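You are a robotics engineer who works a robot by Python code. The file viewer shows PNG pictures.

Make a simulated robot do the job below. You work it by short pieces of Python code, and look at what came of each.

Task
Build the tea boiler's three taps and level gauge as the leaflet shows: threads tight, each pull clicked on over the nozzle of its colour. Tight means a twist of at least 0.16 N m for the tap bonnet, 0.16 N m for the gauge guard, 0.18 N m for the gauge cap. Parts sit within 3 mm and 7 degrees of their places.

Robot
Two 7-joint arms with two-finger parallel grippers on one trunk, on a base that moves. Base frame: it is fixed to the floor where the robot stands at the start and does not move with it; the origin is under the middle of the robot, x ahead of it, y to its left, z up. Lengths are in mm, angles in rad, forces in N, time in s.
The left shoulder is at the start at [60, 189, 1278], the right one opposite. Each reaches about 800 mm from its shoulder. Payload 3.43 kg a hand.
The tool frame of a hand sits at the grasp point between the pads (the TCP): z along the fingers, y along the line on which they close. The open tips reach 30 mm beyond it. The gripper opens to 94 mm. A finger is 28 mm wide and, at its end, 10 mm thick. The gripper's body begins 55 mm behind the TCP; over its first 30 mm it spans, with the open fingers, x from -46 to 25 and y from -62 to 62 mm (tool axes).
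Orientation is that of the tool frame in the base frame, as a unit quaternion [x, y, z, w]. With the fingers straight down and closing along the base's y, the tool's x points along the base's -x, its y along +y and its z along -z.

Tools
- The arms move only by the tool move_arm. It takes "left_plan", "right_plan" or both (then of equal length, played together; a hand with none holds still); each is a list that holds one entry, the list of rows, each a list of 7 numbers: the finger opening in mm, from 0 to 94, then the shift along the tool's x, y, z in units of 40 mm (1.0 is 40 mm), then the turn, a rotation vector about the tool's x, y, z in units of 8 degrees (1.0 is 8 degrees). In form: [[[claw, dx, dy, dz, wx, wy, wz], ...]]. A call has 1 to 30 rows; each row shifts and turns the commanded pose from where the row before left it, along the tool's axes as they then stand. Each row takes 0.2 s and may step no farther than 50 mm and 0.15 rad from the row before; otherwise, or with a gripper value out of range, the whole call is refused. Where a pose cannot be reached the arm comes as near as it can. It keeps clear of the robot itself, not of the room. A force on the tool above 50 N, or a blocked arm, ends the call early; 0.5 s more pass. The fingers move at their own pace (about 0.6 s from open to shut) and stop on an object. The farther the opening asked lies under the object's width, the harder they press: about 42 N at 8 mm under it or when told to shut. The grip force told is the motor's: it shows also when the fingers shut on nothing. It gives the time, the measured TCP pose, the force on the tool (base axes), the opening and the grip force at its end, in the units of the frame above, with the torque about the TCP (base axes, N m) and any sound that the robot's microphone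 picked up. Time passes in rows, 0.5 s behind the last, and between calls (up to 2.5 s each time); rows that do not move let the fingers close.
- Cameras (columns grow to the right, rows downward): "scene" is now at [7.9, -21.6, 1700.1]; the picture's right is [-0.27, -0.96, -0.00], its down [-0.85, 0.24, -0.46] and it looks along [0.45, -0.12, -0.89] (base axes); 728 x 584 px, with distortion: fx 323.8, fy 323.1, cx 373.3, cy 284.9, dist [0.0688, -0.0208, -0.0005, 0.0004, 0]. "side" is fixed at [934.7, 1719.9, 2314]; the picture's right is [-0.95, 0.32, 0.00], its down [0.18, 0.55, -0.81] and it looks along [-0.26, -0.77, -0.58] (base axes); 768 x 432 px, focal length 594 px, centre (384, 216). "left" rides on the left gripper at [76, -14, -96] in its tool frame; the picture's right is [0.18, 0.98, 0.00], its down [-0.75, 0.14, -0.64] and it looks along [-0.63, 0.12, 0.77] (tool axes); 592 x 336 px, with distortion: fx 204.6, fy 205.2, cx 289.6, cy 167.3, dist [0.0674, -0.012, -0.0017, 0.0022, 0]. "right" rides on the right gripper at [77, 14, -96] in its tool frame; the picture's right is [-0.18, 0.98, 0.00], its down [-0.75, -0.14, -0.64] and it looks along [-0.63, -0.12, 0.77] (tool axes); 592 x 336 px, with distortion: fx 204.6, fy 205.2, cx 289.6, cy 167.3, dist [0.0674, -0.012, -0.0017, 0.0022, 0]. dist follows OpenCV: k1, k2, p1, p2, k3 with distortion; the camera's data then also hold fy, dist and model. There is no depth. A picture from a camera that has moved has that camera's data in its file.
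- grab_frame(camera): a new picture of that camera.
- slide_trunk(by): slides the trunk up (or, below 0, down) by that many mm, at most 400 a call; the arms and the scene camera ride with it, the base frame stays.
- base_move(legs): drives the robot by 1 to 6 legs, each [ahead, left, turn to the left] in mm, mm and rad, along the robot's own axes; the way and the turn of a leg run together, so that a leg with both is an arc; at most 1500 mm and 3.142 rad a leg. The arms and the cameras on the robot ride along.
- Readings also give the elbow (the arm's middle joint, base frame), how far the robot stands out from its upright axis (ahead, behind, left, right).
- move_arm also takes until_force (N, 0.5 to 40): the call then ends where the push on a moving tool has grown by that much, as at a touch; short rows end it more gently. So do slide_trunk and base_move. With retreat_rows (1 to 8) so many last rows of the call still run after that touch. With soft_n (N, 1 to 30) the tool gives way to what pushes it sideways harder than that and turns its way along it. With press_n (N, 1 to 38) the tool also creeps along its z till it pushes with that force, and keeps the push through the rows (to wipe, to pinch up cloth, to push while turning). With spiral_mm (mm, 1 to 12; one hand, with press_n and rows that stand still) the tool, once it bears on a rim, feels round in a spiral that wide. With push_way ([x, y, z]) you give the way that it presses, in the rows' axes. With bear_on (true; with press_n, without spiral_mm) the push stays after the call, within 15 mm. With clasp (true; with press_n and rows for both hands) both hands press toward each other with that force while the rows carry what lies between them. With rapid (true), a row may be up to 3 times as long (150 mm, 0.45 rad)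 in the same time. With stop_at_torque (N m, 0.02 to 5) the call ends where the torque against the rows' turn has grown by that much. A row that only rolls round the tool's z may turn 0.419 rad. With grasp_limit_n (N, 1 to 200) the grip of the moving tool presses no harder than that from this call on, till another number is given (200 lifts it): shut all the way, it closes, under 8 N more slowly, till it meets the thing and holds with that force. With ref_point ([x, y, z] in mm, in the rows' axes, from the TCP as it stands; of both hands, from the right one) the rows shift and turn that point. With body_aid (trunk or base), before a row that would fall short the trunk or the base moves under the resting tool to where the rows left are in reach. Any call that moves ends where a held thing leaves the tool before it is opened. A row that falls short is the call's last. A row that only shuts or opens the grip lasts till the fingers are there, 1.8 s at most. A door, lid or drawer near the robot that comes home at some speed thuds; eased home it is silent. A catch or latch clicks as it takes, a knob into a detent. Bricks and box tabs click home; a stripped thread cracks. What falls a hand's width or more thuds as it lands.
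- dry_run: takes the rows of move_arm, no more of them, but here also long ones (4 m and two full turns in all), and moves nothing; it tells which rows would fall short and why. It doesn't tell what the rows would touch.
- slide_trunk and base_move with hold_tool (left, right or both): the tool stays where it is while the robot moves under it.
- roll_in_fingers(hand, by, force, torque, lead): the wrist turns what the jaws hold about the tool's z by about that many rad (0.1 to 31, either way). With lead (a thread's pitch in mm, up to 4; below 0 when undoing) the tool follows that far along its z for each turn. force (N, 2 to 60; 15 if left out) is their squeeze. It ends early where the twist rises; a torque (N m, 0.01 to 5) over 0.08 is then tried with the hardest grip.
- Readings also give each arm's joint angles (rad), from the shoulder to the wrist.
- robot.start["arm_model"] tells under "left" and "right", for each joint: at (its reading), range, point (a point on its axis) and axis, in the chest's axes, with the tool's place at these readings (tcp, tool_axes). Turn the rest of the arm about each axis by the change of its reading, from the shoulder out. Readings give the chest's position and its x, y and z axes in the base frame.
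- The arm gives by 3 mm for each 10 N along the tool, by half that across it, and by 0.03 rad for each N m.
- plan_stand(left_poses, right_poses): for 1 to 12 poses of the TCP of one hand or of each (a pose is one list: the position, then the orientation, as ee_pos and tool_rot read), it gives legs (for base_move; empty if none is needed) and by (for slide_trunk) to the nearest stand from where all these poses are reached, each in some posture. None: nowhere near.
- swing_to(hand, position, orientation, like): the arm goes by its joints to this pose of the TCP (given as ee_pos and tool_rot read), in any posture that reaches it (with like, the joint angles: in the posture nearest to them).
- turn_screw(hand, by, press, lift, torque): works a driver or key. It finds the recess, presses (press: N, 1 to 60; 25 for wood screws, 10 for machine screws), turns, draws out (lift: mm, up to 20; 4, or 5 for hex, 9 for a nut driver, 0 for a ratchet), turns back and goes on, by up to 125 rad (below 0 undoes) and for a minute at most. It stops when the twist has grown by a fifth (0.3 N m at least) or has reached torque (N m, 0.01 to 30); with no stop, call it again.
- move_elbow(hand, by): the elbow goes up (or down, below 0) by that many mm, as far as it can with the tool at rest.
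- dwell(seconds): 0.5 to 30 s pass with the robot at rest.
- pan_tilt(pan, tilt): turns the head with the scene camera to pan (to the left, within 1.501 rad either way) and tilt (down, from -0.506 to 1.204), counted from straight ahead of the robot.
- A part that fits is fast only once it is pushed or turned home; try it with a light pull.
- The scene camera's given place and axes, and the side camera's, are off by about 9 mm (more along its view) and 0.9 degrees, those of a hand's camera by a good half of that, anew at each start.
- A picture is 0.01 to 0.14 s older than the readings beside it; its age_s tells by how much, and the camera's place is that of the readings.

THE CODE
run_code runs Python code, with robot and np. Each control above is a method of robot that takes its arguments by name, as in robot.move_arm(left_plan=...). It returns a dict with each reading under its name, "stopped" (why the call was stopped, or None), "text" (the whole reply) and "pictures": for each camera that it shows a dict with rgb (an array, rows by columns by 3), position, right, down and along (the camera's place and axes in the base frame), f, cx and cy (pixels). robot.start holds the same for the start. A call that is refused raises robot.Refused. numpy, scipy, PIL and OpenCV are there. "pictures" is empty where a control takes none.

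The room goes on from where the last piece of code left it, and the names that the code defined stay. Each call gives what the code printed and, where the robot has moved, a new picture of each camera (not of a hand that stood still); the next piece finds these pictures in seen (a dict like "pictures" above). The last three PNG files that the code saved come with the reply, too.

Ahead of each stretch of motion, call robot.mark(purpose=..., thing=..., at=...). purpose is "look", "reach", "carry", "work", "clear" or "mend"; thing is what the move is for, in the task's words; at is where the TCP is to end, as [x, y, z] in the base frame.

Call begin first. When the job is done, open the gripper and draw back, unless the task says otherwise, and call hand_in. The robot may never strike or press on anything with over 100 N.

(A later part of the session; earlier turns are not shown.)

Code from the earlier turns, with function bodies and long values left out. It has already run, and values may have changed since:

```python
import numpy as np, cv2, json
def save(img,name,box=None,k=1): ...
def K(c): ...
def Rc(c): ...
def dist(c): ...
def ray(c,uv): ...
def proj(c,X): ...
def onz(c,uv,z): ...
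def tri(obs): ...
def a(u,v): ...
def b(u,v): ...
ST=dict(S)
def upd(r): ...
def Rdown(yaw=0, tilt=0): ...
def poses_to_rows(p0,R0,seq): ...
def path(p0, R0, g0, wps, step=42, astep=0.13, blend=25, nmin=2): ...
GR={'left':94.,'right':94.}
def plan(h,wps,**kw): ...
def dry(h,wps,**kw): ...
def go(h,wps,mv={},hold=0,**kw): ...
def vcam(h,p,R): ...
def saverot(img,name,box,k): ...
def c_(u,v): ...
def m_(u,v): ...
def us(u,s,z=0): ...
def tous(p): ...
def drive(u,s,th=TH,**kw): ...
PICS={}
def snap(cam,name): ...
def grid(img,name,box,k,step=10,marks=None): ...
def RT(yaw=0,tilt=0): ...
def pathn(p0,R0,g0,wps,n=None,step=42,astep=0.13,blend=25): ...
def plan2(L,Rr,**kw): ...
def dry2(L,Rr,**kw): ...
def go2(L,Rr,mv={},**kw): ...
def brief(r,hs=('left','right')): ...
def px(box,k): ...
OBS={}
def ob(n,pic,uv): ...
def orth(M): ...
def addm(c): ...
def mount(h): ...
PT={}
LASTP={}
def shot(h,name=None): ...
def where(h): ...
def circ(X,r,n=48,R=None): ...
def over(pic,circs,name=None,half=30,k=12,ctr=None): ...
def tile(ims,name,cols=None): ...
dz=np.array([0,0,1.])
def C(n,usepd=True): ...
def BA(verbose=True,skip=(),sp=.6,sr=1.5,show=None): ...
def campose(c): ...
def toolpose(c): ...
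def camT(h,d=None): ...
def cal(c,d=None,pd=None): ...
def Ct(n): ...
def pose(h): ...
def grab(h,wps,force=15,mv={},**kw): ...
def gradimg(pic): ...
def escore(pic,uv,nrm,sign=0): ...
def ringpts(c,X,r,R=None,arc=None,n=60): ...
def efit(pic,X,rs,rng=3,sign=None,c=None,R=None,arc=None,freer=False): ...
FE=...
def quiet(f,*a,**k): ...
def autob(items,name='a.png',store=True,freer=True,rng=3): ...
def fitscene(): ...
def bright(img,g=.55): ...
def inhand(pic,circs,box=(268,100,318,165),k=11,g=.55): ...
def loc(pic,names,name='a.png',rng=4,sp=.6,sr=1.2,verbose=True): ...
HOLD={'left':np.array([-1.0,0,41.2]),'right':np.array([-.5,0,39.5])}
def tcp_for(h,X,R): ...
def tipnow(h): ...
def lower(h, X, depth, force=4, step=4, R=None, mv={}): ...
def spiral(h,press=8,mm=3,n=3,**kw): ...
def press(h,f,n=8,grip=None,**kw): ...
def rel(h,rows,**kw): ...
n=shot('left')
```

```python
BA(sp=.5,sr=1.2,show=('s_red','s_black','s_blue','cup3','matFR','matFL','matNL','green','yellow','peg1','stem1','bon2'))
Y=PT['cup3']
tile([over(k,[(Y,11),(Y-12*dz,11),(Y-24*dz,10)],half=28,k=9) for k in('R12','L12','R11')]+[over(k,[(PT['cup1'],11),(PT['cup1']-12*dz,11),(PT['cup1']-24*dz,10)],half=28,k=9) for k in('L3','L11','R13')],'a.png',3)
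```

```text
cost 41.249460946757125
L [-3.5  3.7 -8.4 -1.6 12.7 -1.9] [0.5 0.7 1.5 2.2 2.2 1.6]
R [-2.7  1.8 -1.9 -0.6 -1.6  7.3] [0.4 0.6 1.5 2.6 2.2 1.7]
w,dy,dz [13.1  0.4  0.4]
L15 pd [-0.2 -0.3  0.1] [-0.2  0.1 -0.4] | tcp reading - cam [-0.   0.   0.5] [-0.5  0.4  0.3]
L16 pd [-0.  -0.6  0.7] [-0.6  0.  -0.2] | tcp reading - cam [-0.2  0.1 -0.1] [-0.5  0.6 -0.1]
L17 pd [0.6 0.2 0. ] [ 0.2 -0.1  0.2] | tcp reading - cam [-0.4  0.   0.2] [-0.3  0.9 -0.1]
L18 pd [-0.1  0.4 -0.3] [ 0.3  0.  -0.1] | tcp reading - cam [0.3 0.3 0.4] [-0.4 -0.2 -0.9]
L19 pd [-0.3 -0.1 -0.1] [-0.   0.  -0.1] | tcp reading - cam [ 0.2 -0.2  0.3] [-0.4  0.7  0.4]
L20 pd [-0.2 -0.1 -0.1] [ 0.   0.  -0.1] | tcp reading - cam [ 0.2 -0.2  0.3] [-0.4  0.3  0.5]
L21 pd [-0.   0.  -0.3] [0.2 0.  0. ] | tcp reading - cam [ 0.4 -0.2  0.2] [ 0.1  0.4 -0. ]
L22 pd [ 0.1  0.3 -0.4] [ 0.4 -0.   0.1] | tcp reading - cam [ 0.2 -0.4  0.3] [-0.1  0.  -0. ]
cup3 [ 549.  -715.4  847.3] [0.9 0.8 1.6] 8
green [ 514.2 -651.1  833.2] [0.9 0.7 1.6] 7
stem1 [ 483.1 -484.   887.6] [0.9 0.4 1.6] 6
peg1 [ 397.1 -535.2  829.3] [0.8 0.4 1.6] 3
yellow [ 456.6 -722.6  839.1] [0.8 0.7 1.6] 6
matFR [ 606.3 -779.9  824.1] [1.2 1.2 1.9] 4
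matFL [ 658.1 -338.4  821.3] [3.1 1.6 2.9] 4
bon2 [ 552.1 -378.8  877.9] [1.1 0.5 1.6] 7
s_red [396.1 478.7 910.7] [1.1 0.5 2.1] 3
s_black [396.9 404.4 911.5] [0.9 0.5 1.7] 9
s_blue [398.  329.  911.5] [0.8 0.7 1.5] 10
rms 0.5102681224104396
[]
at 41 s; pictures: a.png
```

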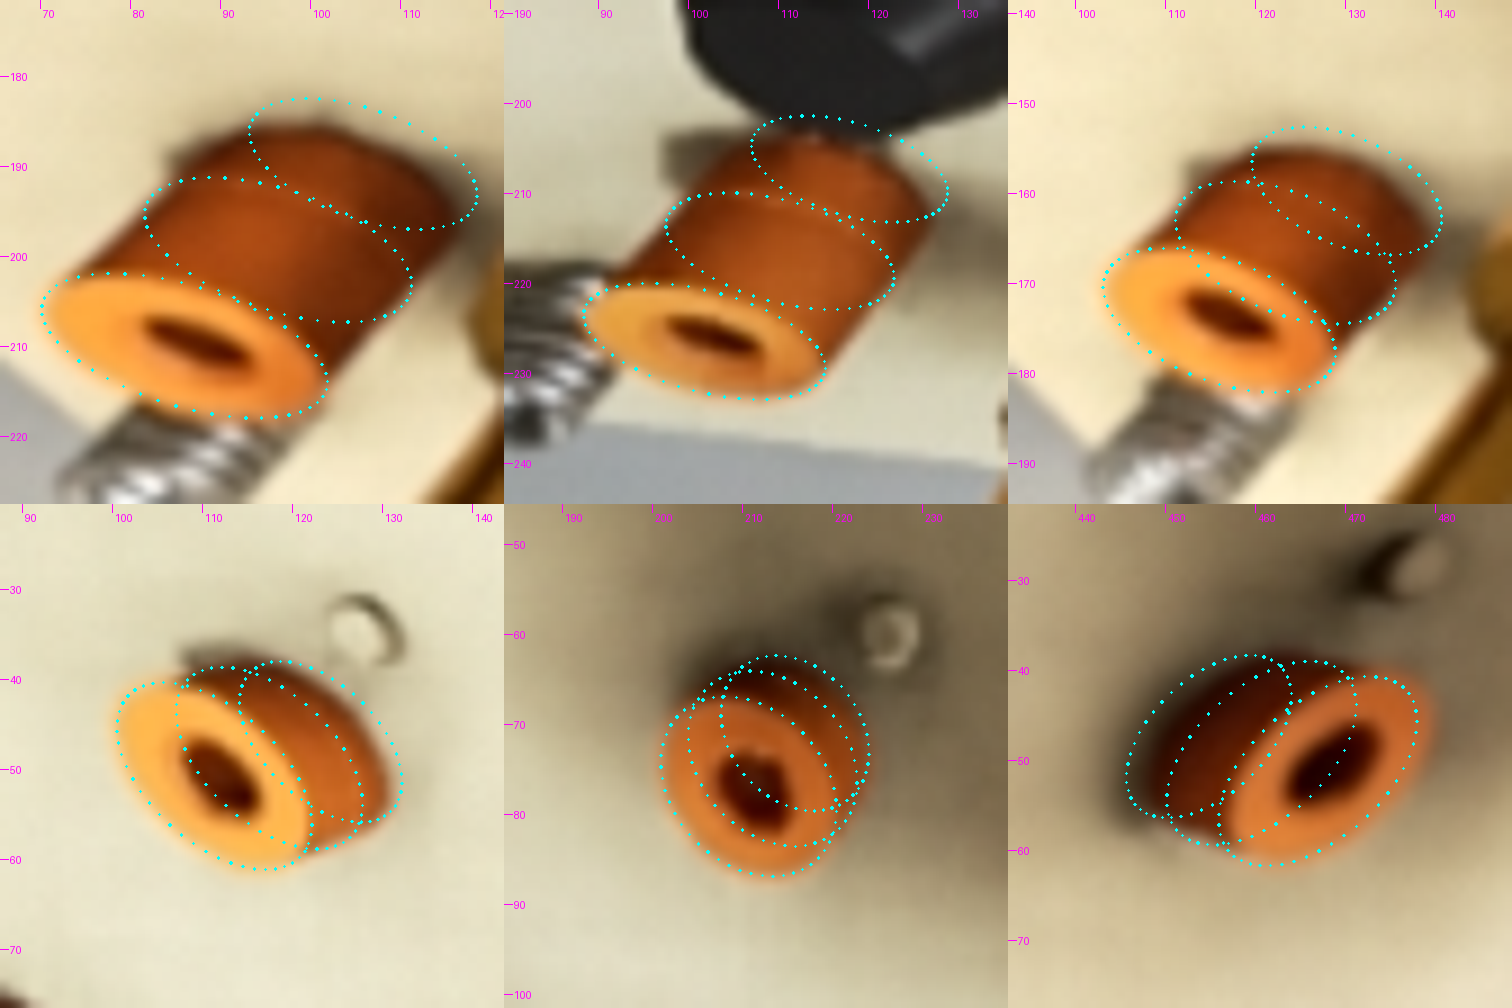

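```python
r=press('left',28,10,grip=42)
n=shot('left'); loc(n,['s_black','s_blue'],name=None)
tile([grid(bright(PICS[k]['rgb'],.6),None,(260,100,325,165),7,10) for k in('L18',n)],'b.png')
```

```text
t 43.4 stopped None []
  left us [394.5 478.7 945.6] yaw -0.1 z [-0.002, -0.0, -1.0] F [-3.5  3.6 29.3] M [0.31, -0.1, 0.08] grip 19.6 41.3
   {'left_mean force': [-2.93, 3.34, 24.52], 'right_mean force': [0.03, -0.12, -0.26], "left joints allow a turn about the tool's z of": [2.967, -3.316]}
[]
loc L23 pd [ 0.   0.2 -0.2] [ 0.1  0.  -0. ] res [0.01, 0.02, 0.02, -0.03] tcp [394.76, 478.76, 945.42] z [-0.0017, 0.0006, -1.0]
at 43 s; pictures: scene, side, b.png
```

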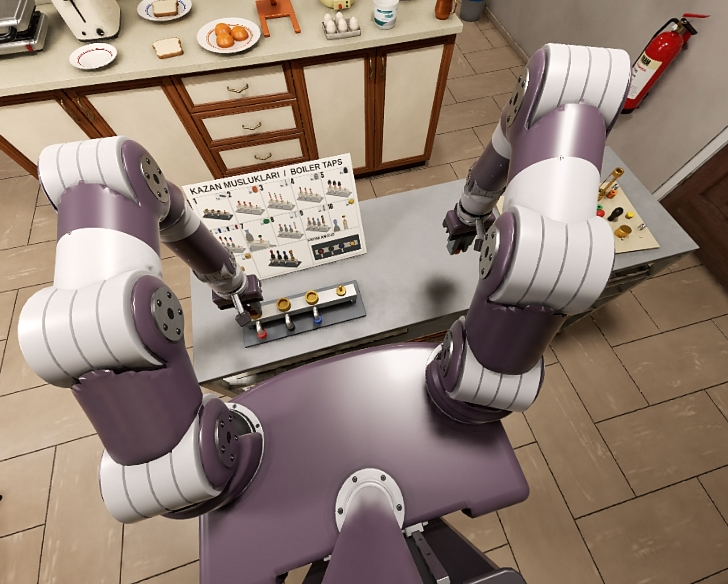

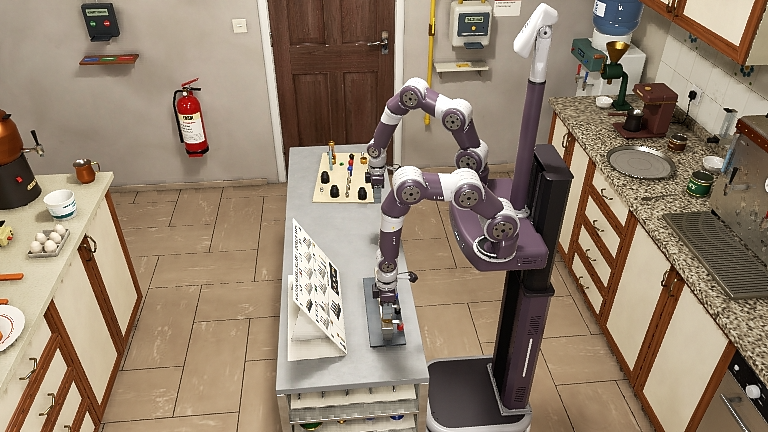

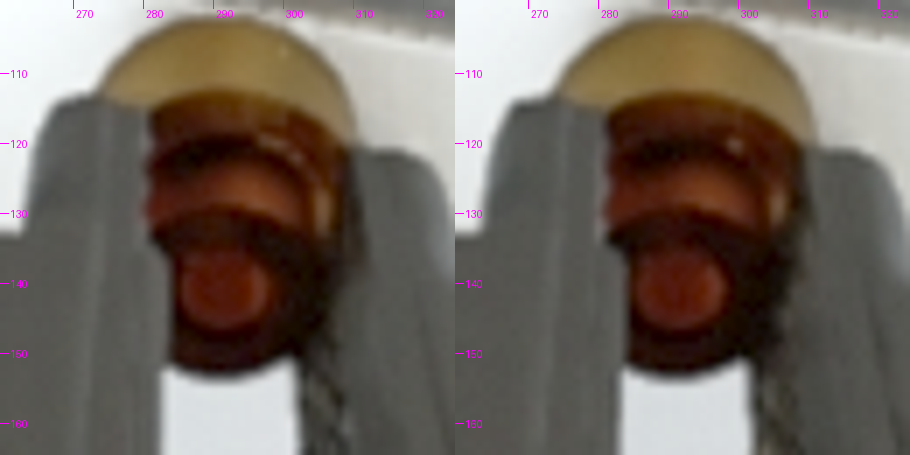

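```python
def load(h): return ST.get(h+'_mean force',ST[h+'_wrist_force'])[2]
def letgo_rows(h,op,unload):
    rows=[]
    if unload>.3: rows.append([GR[h],0,0,-unload/40,0,0,0])
    rows.append([op,0,0,0,0,0,0]); return rows
def leave(h,op,unload,wps,other=None,delay=0,**kw):
    # ease off, open, then travel; the other hand may travel at the same time
    pre=letgo_rows(h,op,unload); p,R=pose(h); GR[h]=op
    rows=pre+poses_to_rows(p,R,path(p,R,op,wps,**kw)); o='left' if h=='right' else 'right'
    if other is None:
        r=upd(robot.move_arm(**{h+'_plan':[rows]})); GR[h]=rows[-1][0]; brief(r,(h,)); return r
    p,R=pose(o); k=len(pre)+delay
    ro=[[GR[o],0,0,0,0,0,0]]*k+poses_to_rows(p,R,pathn(p,R,GR[o],other,len(rows)-k,**kw))
    n=max(len(rows),len(ro)); rows+=[[rows[-1][0],0,0,0,0,0,0]]*(n-len(rows)); ro+=[[ro[-1][0],0,0,0,0,0,0]]*(n-len(ro))
    r=upd(robot.move_arm(**{h+'_plan':[rows],o+'_plan':[ro]})); GR[h]=rows[-1][0]; GR[o]=ro[-1][0]; brief(r); return r
p=tous(pose('left')[0])
L=[(us(p[0],p[1],990),RT(),36),(us(380,560,1040),RT(),36),(us(370,640,1040),RT(),36)]
Rr=[(us(385,250,1030),RT(),0),(us(393,385,1000),RT(),0)]
d=dry2(L,Rr)
robot.mark(purpose='clear',thing='seat cup in the red tap',at=L[-1][0].round().tolist())
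r=leave('left',34,8.2,L,other=Rr); nl=shot('left'); nr=shot('right'); print(nl,nr)
PT['c_red']=PT['s_red']+12.6*dz; FE['c_red']=([11],[0])
autob([(nr,'s_black'),(nr,'s_blue'),(nr,'c_red'),(nl,'c_red'),(nl,'s_black'),(nl,'s_blue')],rng=4)
grid(PICS[nr]['rgb'],'c.png',(80,30,440,170),4,10)
```

```text
12 every row is in reach
t 47.6 stopped None []
  left us [ 370.2  640.1 1036.1] yaw -0.1 z [-0.008, -0.005, -1.0] F [ 0.  -0.1  0.8] M [0.0, -0.01, 0.02] grip 36.5 0.1
  right us [393.5 385.1 999.4] yaw 0.2 z [-0.002, -0.0, -1.0] F [0.7 0.7 0.2] M [0.04, -0.02, -0.01] grip 21.3 12.1
   {"left joints allow a turn about the tool's z of": [2.443, -3.491], "right joints allow a turn about the tool's z of": [2.269, -3.665]}
L24 R15
R15 s_black shift [-1.15, -0.8] r [16.86, 11.34]
R15 s_blue shift [3.14, -4.08] r [15.61, 12.18]
R15 c_red shift [-1.7, -0.85] r [10.99]
L24 c_red shift [0.24, -0.78] r [10.94]
L24 s_black shift [-1.8, -0.56] r [16.59, 12.33]
L24 s_blue shift [-4.0, -4.0] r [16.0, 11.8]
at 48 s; pictures: scene, right, left, side, a.png, c.png
```

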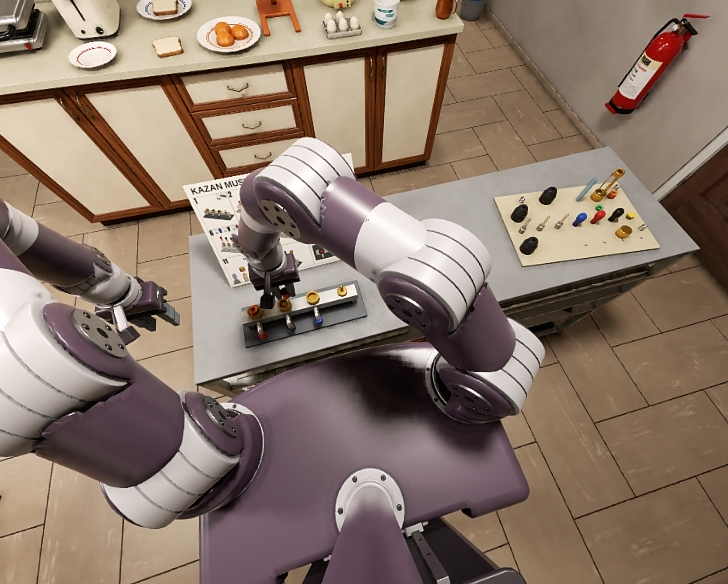

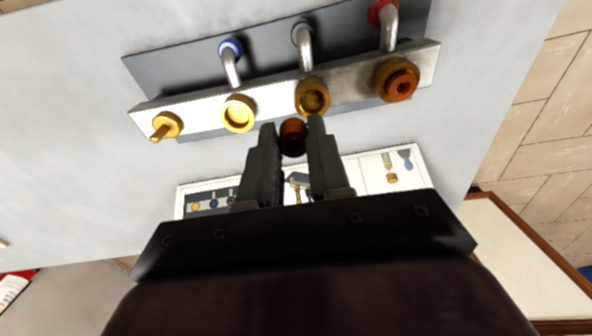

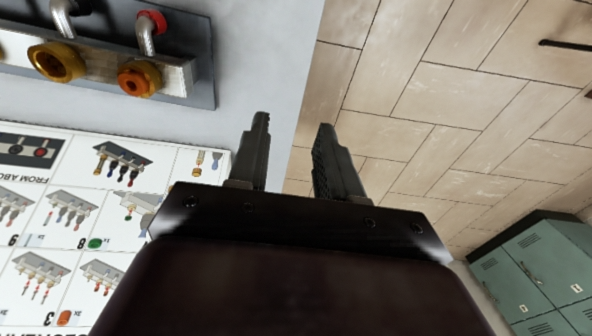

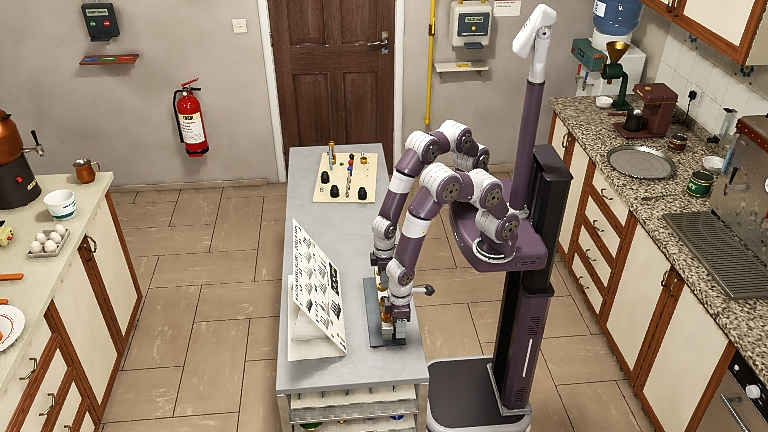

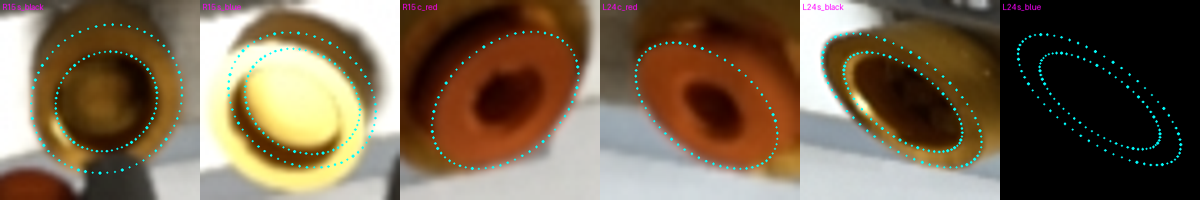

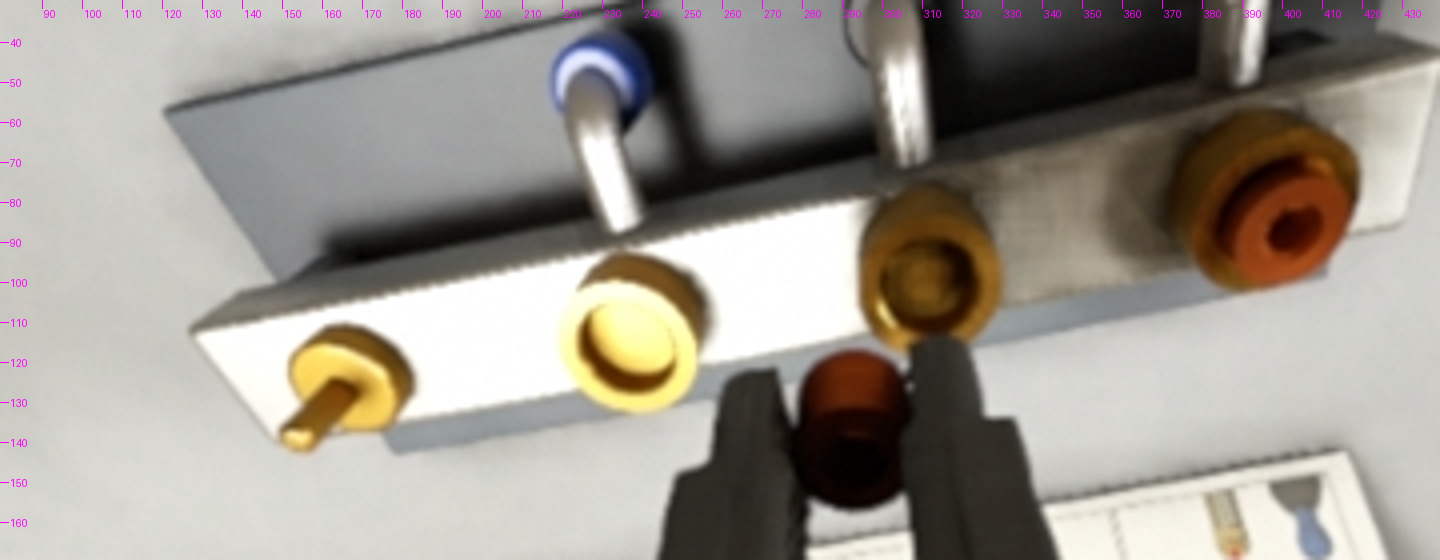

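```python
OBS['s_blue'].pop('L24')
autob([('R15','s_blue')],rng=1.5,name='a.png')
g=px((80,30),4); ob('g_tip','R15',g(298,438)); ob('g_tip','L14',px((120,40),5)(22,285))
BA(sp=.5,sr=1.2,show=('s_red','s_black','s_blue','c_red','g_tip'))
X=PT['s_black']; HOLD['right']=np.array([-.5,0,41.4])
robot.mark(purpose='carry',thing='seat cup into the black tap',at=tcp_for('right',X-9.4*dz,RT()).round().tolist())
r=go('right',[(tcp_for('right',X+20*dz,RT()),RT(),0),(tcp_for('right',X+4*dz,RT()),RT(),0)],step=20,blend=10); n=shot('right'); print(n)
loc(n,['c_red','s_blue'],rng=2,name='b.png'); print('tip - target',tous(tipnow('right')-X))
c=C(n); grid(bright(c['rgb'],.7),'c.png',(255,90,330,165),7,10,[proj(c,circ(X,12.1)),proj(c,circ(X,16.9))])
```

```text
R15 s_blue shift [-0.3, -0.63] r [16.96, 12.05]
cost 45.08287290711909
L [-3.7  3.5 -8.9 -2.2 14.1 -1.5] [0.4 0.7 1.5 2.1 1.6 1.4]
R [-2.8  1.7 -2.5 -1.2 -0.6  7.3] [0.4 0.6 1.5 2.6 2.  1.5]
w,dy,dz [13.2  0.5  0.4]
L18 pd [-0.1  0.3 -0.3] [ 0.3  0.  -0.1] | tcp reading - cam [0.4 0.3 0.4] [-0.4 -0.2 -0.7]
L19 pd [-0.3 -0.2 -0. ] [-0.   0.1 -0.1] | tcp reading - cam [ 0.3 -0.2  0.3] [-0.4  0.7  0.6]
L20 pd [-0.3 -0.2 -0.1] [-0.   0.1 -0.1] | tcp reading - cam [ 0.3 -0.2  0.3] [-0.4  0.3  0.6]
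L21 pd [-0.1 -0.1 -0.2] [0.2 0.  0. ] | tcp reading - cam [ 0.4 -0.2  0.2] [0.1 0.3 0.2]
L22 pd [ 0.   0.2 -0.3] [ 0.4 -0.   0.1] | tcp reading - cam [ 0.2 -0.4  0.4] [-0.1 -0.   0.2]
L23 pd [-0.   0.1 -0.1] [0.1 0.  0. ] | tcp reading - cam [-0.3  0.1  0. ] [-0.7  0.3 -1.7]
R15 pd [0.4 0.4 0.4] [ 0.1 -0.2  0.1] | tcp reading - cam [-0.  -0.  -0.1] [ 0.5 -0.6  0.2]
L24 pd [ 0.2  0.2 -0.1] [ 0.4 -0.1  0.2] | tcp reading - cam [-0.1  0.3 -0.1] [ 0.7  0.  -1.4]
s_red [395.4 478.5 911.8] [1.  0.5 1.8] 3
s_black [396.3 404.3 912.2] [0.8 0.4 1.5] 12
s_blue [397.4 329.2 912.2] [0.8 0.5 1.5] 12
c_red [395.9 478.7 922. ] [0.8 0.4 1.6] 2
g_tip [399.5 248.3 926.5] [1.4 3.  3.7] 2
rms 0.5009278985252524
[]
t 48.7 stopped None []
  right us [397.2 405.9 957.3] yaw 0.2 z [-0.002, -0.0, -1.0] F [ 0.3  0.2 -0.5] M [0.01, 0.01, 0.01] grip 21.3 12.7
   {"right joints allow a turn about the tool's z of": [2.269, -3.665]}
R16
R16 c_red shift [-0.19, 0.15] r [11.02]
R16 s_blue shift [0.06, 0.19] r [16.81, 12.07]
loc R16 pd [-0.1  0.1  0. ] [ 0.1  0.  -0.1] res [0.03, 0.02, -0.03, -0.04] tcp [397.05, 404.85, 957.08] z [-0.002, -0.0011, -1.0]
tip - target [1.2 0.5 3.5]
at 49 s; pictures: scene, right, side, a.png, b.png, c.png
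```

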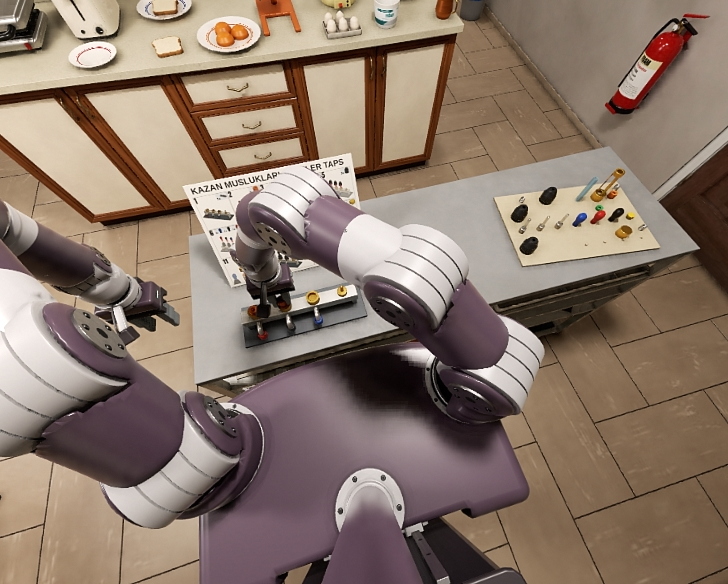

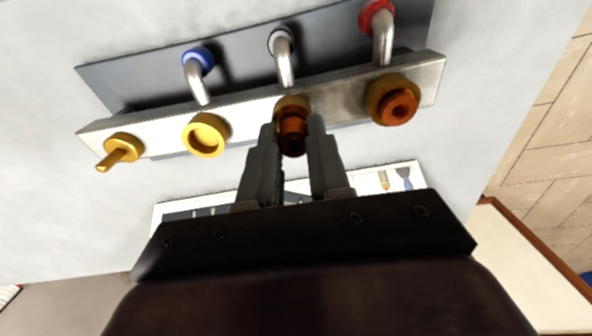

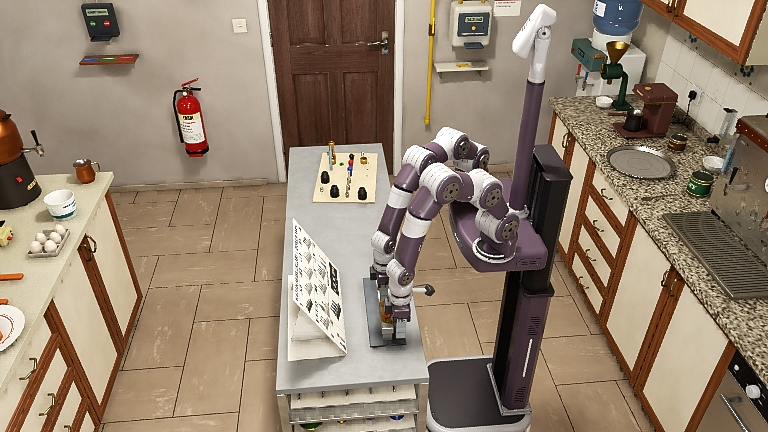

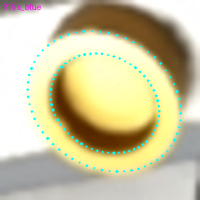

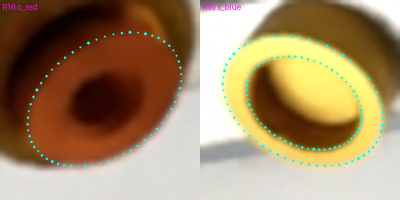

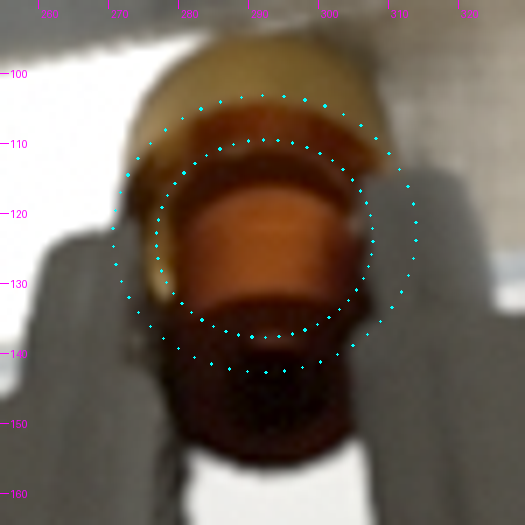

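```python
r=lower('right',X,11,force=5,step=3)
n=LASTP['right']; loc(n,['c_red','s_blue'],rng=2,name=None); print(tous(tipnow('right')-X))
c=C(n); grid(bright(c['rgb'],.6),'b.png',(260,100,325,165),7,10,[proj(c,circ(X,12.1)),proj(c,circ(X,16.9))])
```

```text
t 50.6 stopped stopped in row 6 (right hand): the force on the tool changed by as much as was asked; the commanded pose now lies on the row's line, as far along as the tool got []
  right us [396.4 403.6 944.4] yaw 0.2 z [0.0, 0.0, -1.0] F [ 0.9 -1.1  0.2] M [-0.04, -0.02, 0.04] grip 21.3 12.1
   {"right joints allow a turn about the tool's z of": [2.269, -3.665], 'stopped in row 6 (right hand)': "the force on the tool changed by as much as was asked; the commanded pose now lies on the row's line, as far along as the tool got"}
R17 tip - target [ 0.8 -0.7 -9.8]
loc R17 pd [-0.5  0.6  1.2] [-0.   0.   0.1] res [0.18, -0.04, -0.15, 0.07] tcp [396.06, 404.21, 944.97] z [-0.0007, -0.0007, -1.0]
[ 0.3 -0.1 -8.7]
at 51 s; pictures: scene, right, side, b.png
```

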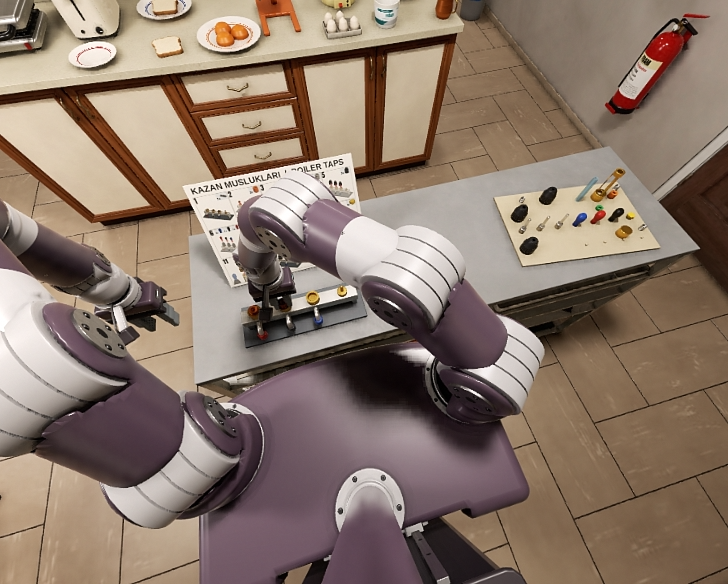

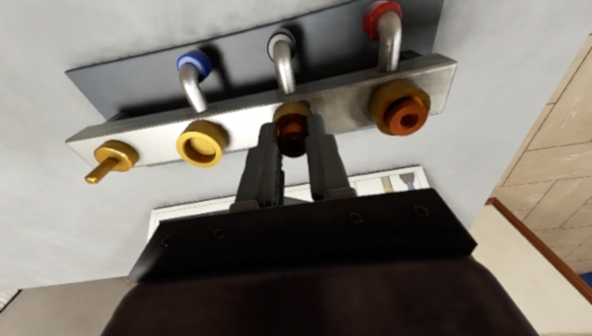

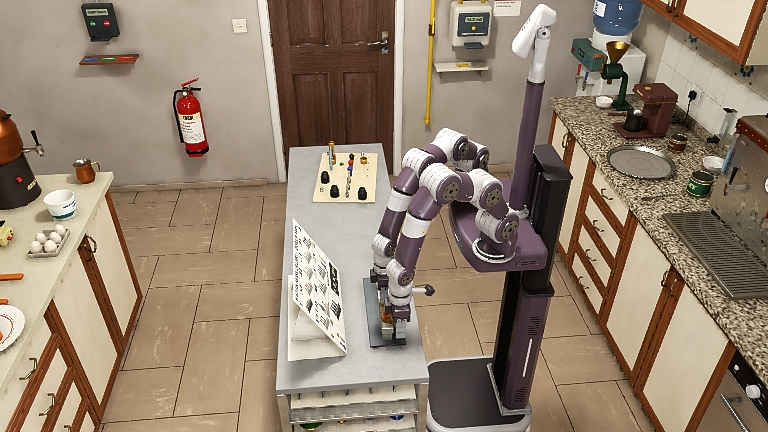

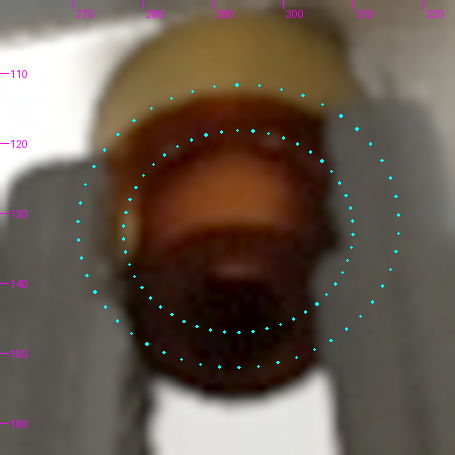

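```python
p=tous(pose('right')[0])
Rr=[(us(p[0],p[1],990),RT(),36),(us(400,320,1045),RT(),36),(us(440,20,1060),RT(),36)]
L=[(us(400,440,1040),RT(),30)]
d=dry2(L,Rr)
robot.mark(purpose='clear',thing='seat cup in the black tap',at=Rr[-1][0].round().tolist())
r=leave('right',34,0,Rr,other=L,delay=4); nl=shot('left'); nr=shot('right'); print(nl,nr)
PT['c_black']=PT['s_black']+10*dz; FE['c_black']=([11],[0])
autob([(nl,'c_black'),(nl,'c_red'),(nl,'s_blue')],rng=2.5)
grid(PICS[nl]['rgb'],'c.png',(80,20,380,140),4,10)
```

```text
12 every row is in reach
t 54.8 stopped None []
  left us [ 399.   439.5 1040. ] yaw 0.3 z [0.002, 0.004, -1.0] F [-0.5 -1.1  0.7] M [0.02, -0.04, 0.0] grip 30.5 0.1
  right us [ 437.8   20.  1059.3] yaw -0.4 z [0.004, 0.004, -1.0] F [ 1.1 -0.4  0.2] M [-0.02, 0.02, 0.0] grip 36.6 0.0
   {"left joints allow a turn about the tool's z of": [3.142, -2.793], "right joints allow a turn about the tool's z of": [3.142, -2.793]}
L25 R18
L25 c_black shift [0.14, -0.62] r [10.86]
L25 c_red shift [0.75, -0.36] r [11.6]
L25 s_blue shift [1.07, -0.28] r [16.98, 12.13]
at 55 s; pictures: scene, right, left, side, a.png, c.png
```

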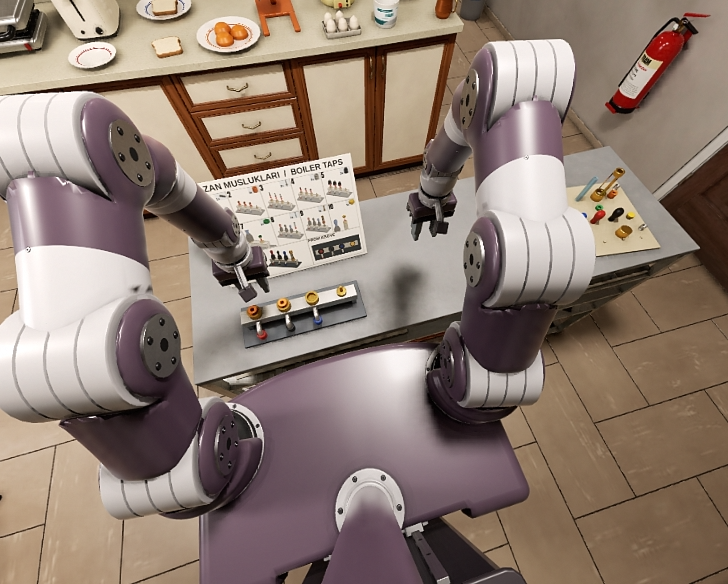

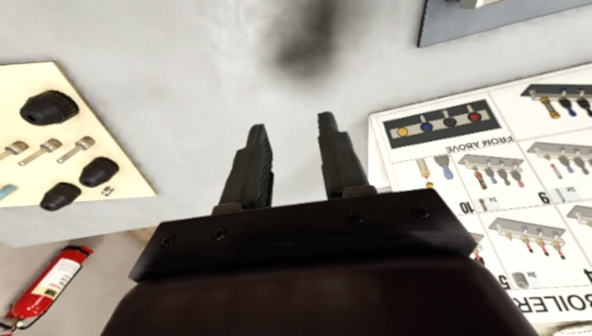

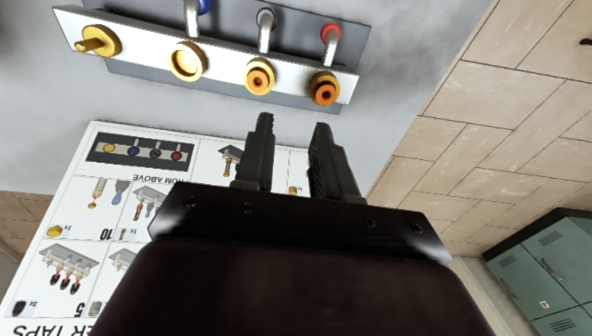

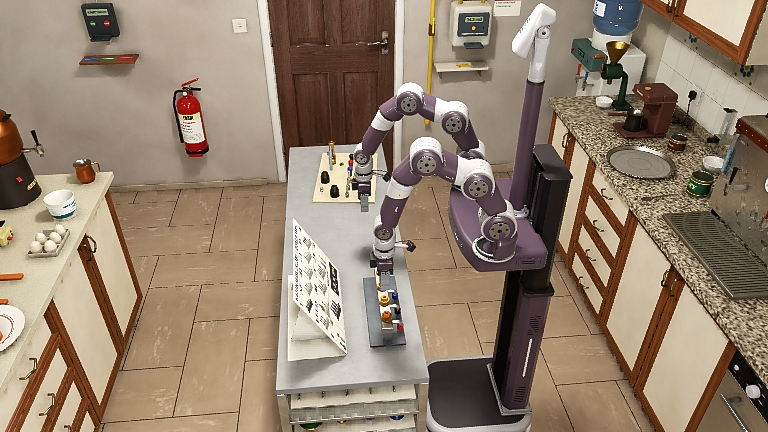

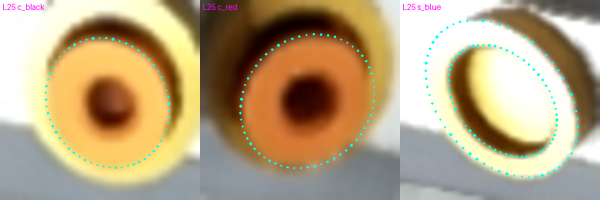

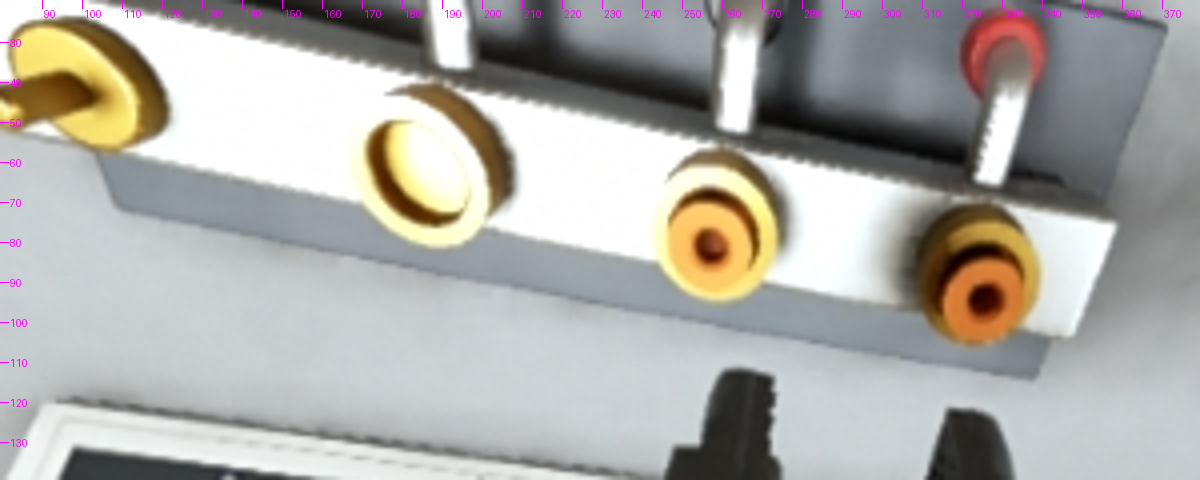

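```python
PT['guard']=tri([(C('R3'),(318.7,196)),(C('R11'),(98.5,267.5)),(C('L11'),(85,207))])[0]; print(tous(PT['guard']))
FE['guard']=([13.5,10],[0,0])
autob([('R11','guard'),('L11','guard')],rng=2,name=None); 
PT['guard']=tri([(C(k),OBS['guard'][k]) for k in OBS['guard']])[0]; Y=PT['guard']; print(tous(Y))
Yb=lambda z: np.array([Y[0],Y[1],z])
tile([over(k,[(Y,13.5),(Y,10),(Y-14*dz,13.5),(Yb(825),17),(Yb(843),17)],half=h_,k=350/h_) for k,h_ in(('R11',75),('L11',50))],'a.png')
Y=PT['stem2']
tile([over(k,[(Y,3.5),(Y-46*dz,8),(Y-46*dz,3.5),(Y-62*dz,7.5)],half=h_,k=350/h_) for k,h_ in(('R12',85),('R11',50))],'b.png')
print(tous(Y))
```

```text
[ 559.  -669.3  941.1]
[ 556.6 -667.4  943.9]
[ 488.7 -424.4  889.3]
at 55 s; pictures: a.png, b.png
```

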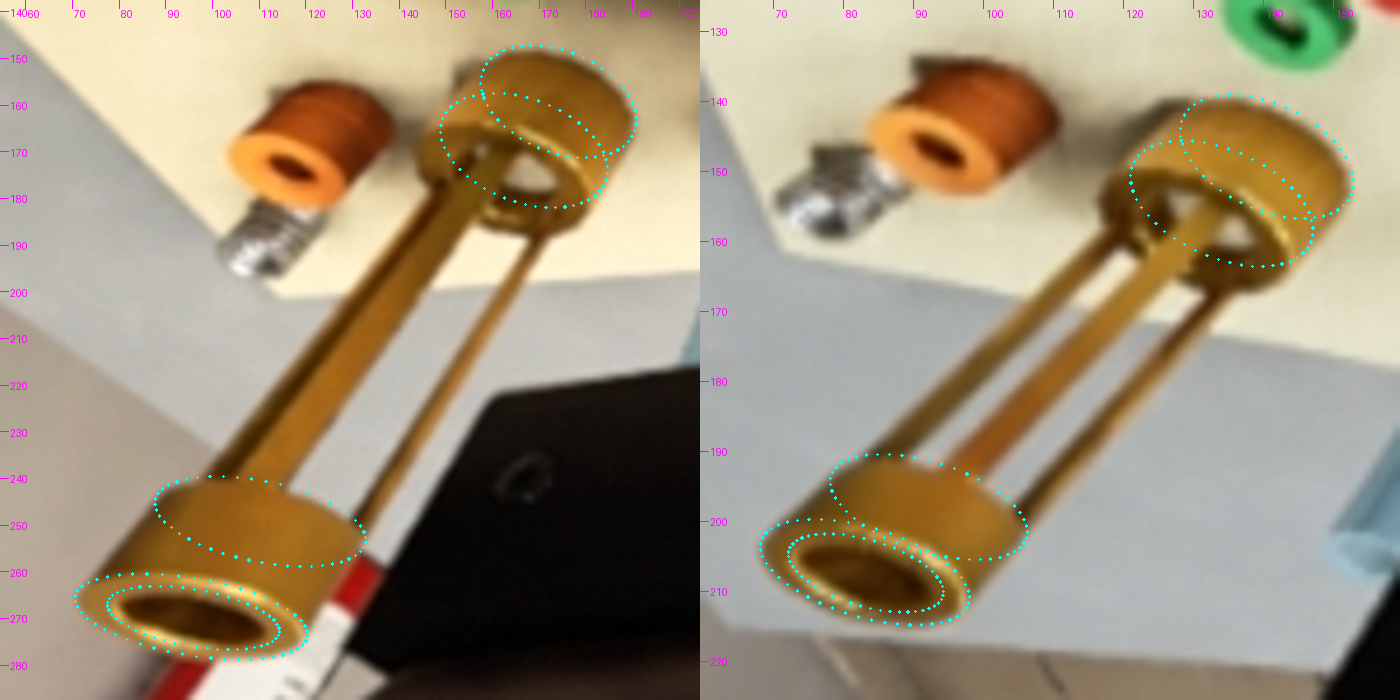

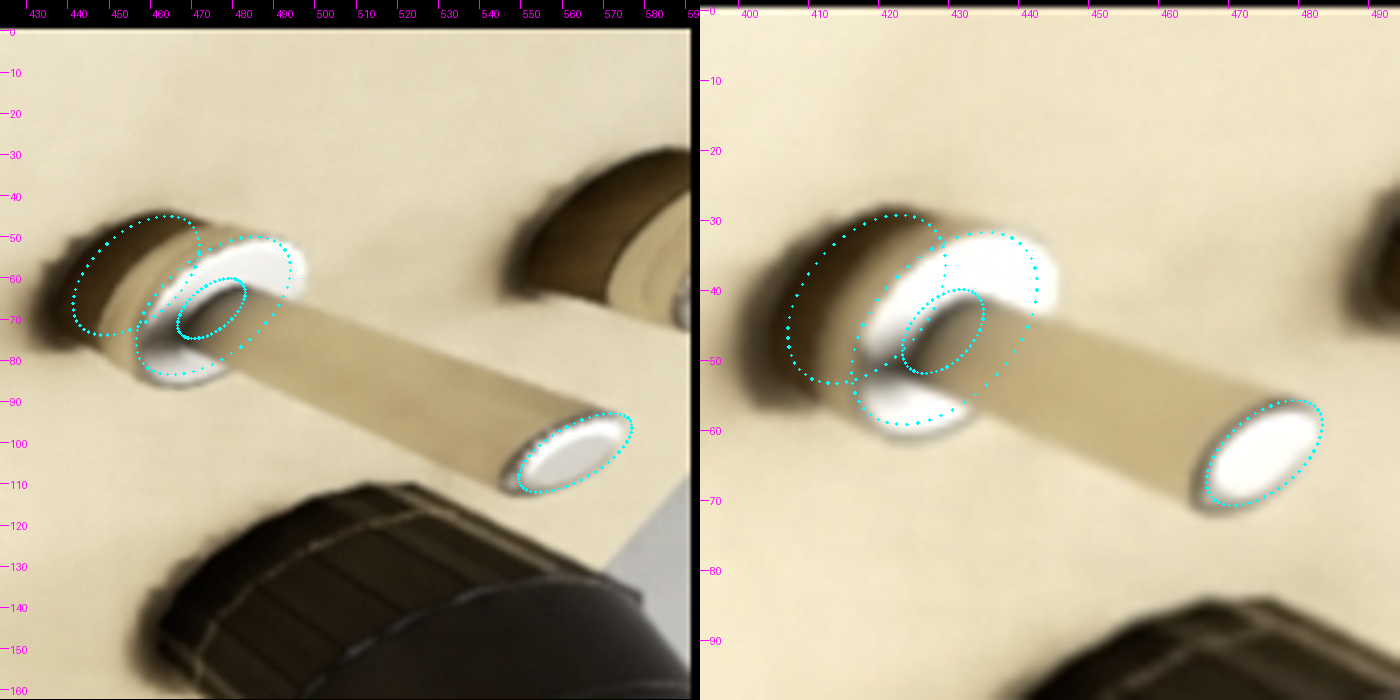

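```python
robot.mark(purpose='reach',thing='third seat cup and first stem',at=us(440,-700,1060).round().tolist())
r=drive(10,-430); nl=shot('left'); nr=shot('right'); print(nl,nr)
Rr=[(us(500,-720,1030),RT(-60),36),(us(548,-719,985),RT(-99),36)]
L=[(us(496,-364,945),RT(),26)]
d=dry2(L,Rr)
dry('right',Rr+[(us(548,-719,870),RT(-99),36)])
autob([(nl,k) for k in('bon1','bon2','stem3','stem2','green')]+[(nr,k) for k in('cup3','green','yellow','bon2')],rng=2,store=False)
```

```text
t 58.9 stopped None []
  left us [ 410.4 -293.1 1038.3] yaw 0.2 z [-0.0, 0.004, -1.0] F [-0.8 -0.4  0.9] M [-0.02, -0.01, -0.03] grip 30.5 0.0
  right us [ 447.1 -712.2 1059.9] yaw -0.6 z [0.001, 0.006, -1.0] F [-0.1 -0.5  0.5] M [0.02, -0.02, -0.01] grip 36.6 0.1
base [  14.1 -435.7    0. ] -12.719663051904275
L26 R19
15 every row is in reach
17 every row is in reach
L26 bon1 shift [-0.31, 0.37] r [4.39]
L26 bon2 shift [0.04, 0.22] r [3.46]
L26 stem3 shift [0.46, 0.61] r [3.97]
L26 stem2 shift [1.43, 0.18] r [1.84]
L26 green shift [0.8, 0.97] r [10.22, 4.0]
R19 cup3 shift [-0.19, 0.4] r [10.58]
R19 green shift [0.37, 0.97] r [9.73, 4.68]
R19 yellow shift [-0.14, 0.92] r [9.69]
R19 bon2 shift [0.75, 1.18] r [3.57]
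at 59 s; pictures: scene, right, left, side, a.png
```

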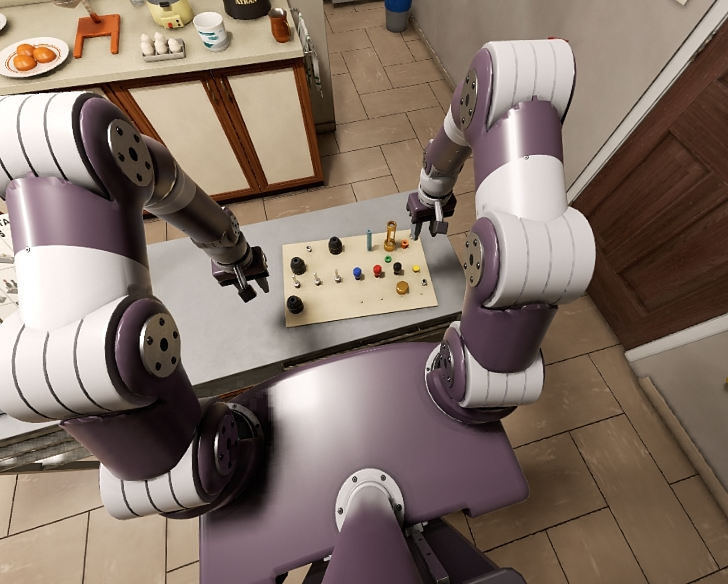

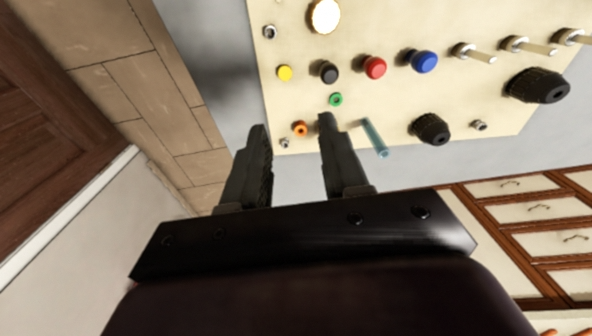

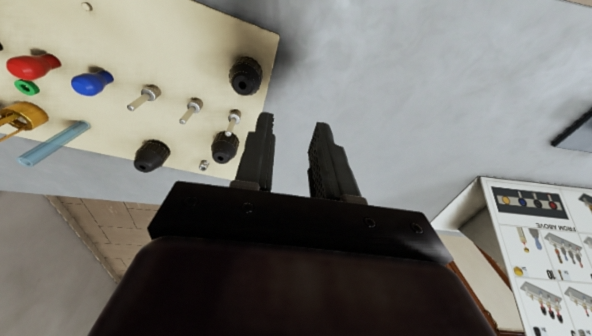

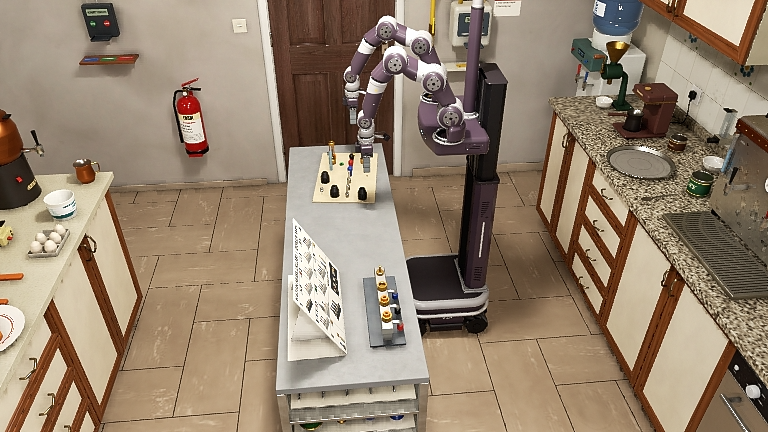

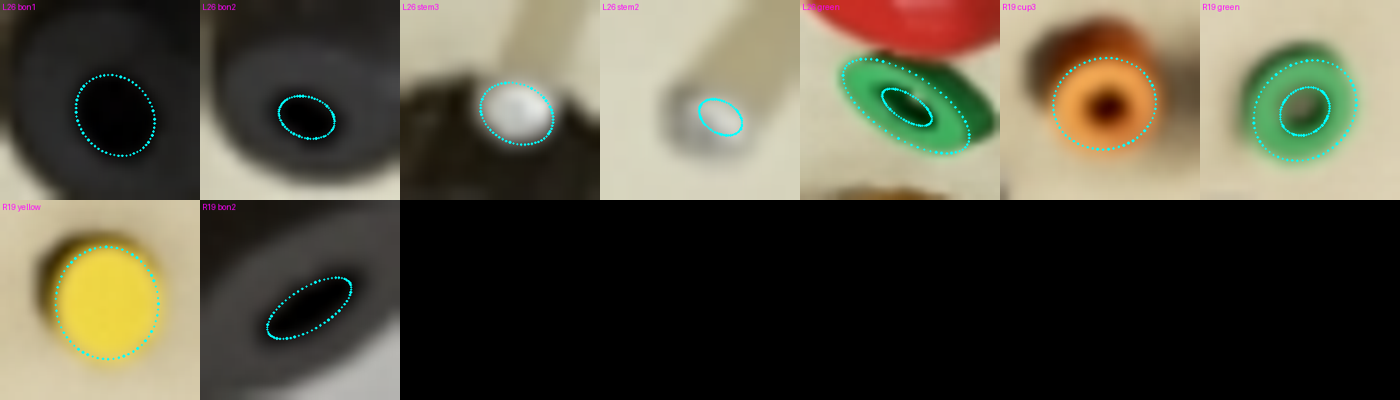

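```python
autob([('L26',k) for k in('bon1','bon2','stem3','green')]+[('R19',k) for k in('cup3','green','yellow','bon2')],rng=2,name=None)
Rr=[(us(500,-722,1030),RT(-55),36),(us(548,-719,955),RT(-99),36)]
robot.mark(purpose='reach',thing='third seat cup and first stem',at=us(548,-719,870).round().tolist())
r=go2(L,Rr); nl=shot('left'); nr=shot('right'); print(nl,nr)
autob([(nl,k) for k in('bon1','stem3','stem2','stem1','green')]+[(nr,k) for k in('cup3','green','yellow','guard')],rng=5,store=False)
```

```text
t 62.4 stopped None []
  left us [ 494.1 -363.5  946.2] yaw 0.1 z [-0.002, 0.002, -1.0] F [0.4 0.5 0. ] M [0.03, -0.01, 0.01] grip 26.6 0.1
  right us [ 547.6 -719.5  955. ] yaw -99.1 z [-0.002, 0.004, -1.0] F [ 1.6 -0.1 -0.1] M [0.0, 0.03, 0.01] grip 36.6 0.0
   {"left joints allow a turn about the tool's z of": [3.142, -2.618], "right joints allow a turn about the tool's z of": [1.396, -4.538]}
L27 R20
L27 bon1 shift [0.74, -1.84] r [4.57]
L27 stem3 shift [-6.74, 2.7] r [2.9]
L27 stem2 shift [2.99, -1.39] r [0.99]
L27 stem1 shift [1.4, -1.26] r [1.43]
L27 green shift [-5.0, -5.0] r [9.5, 4.0]
R20 cup3 shift [-0.47, 2.06] r [10.66]
R20 green shift [-0.83, 2.24] r [10.47, 4.7]
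R20 yellow shift [0.02, 1.66] r [10.17]
R20 guard shift [1.59, 5.45] r [13.13, 9.13]
at 62 s; pictures: scene, right, left, side, a.png
```

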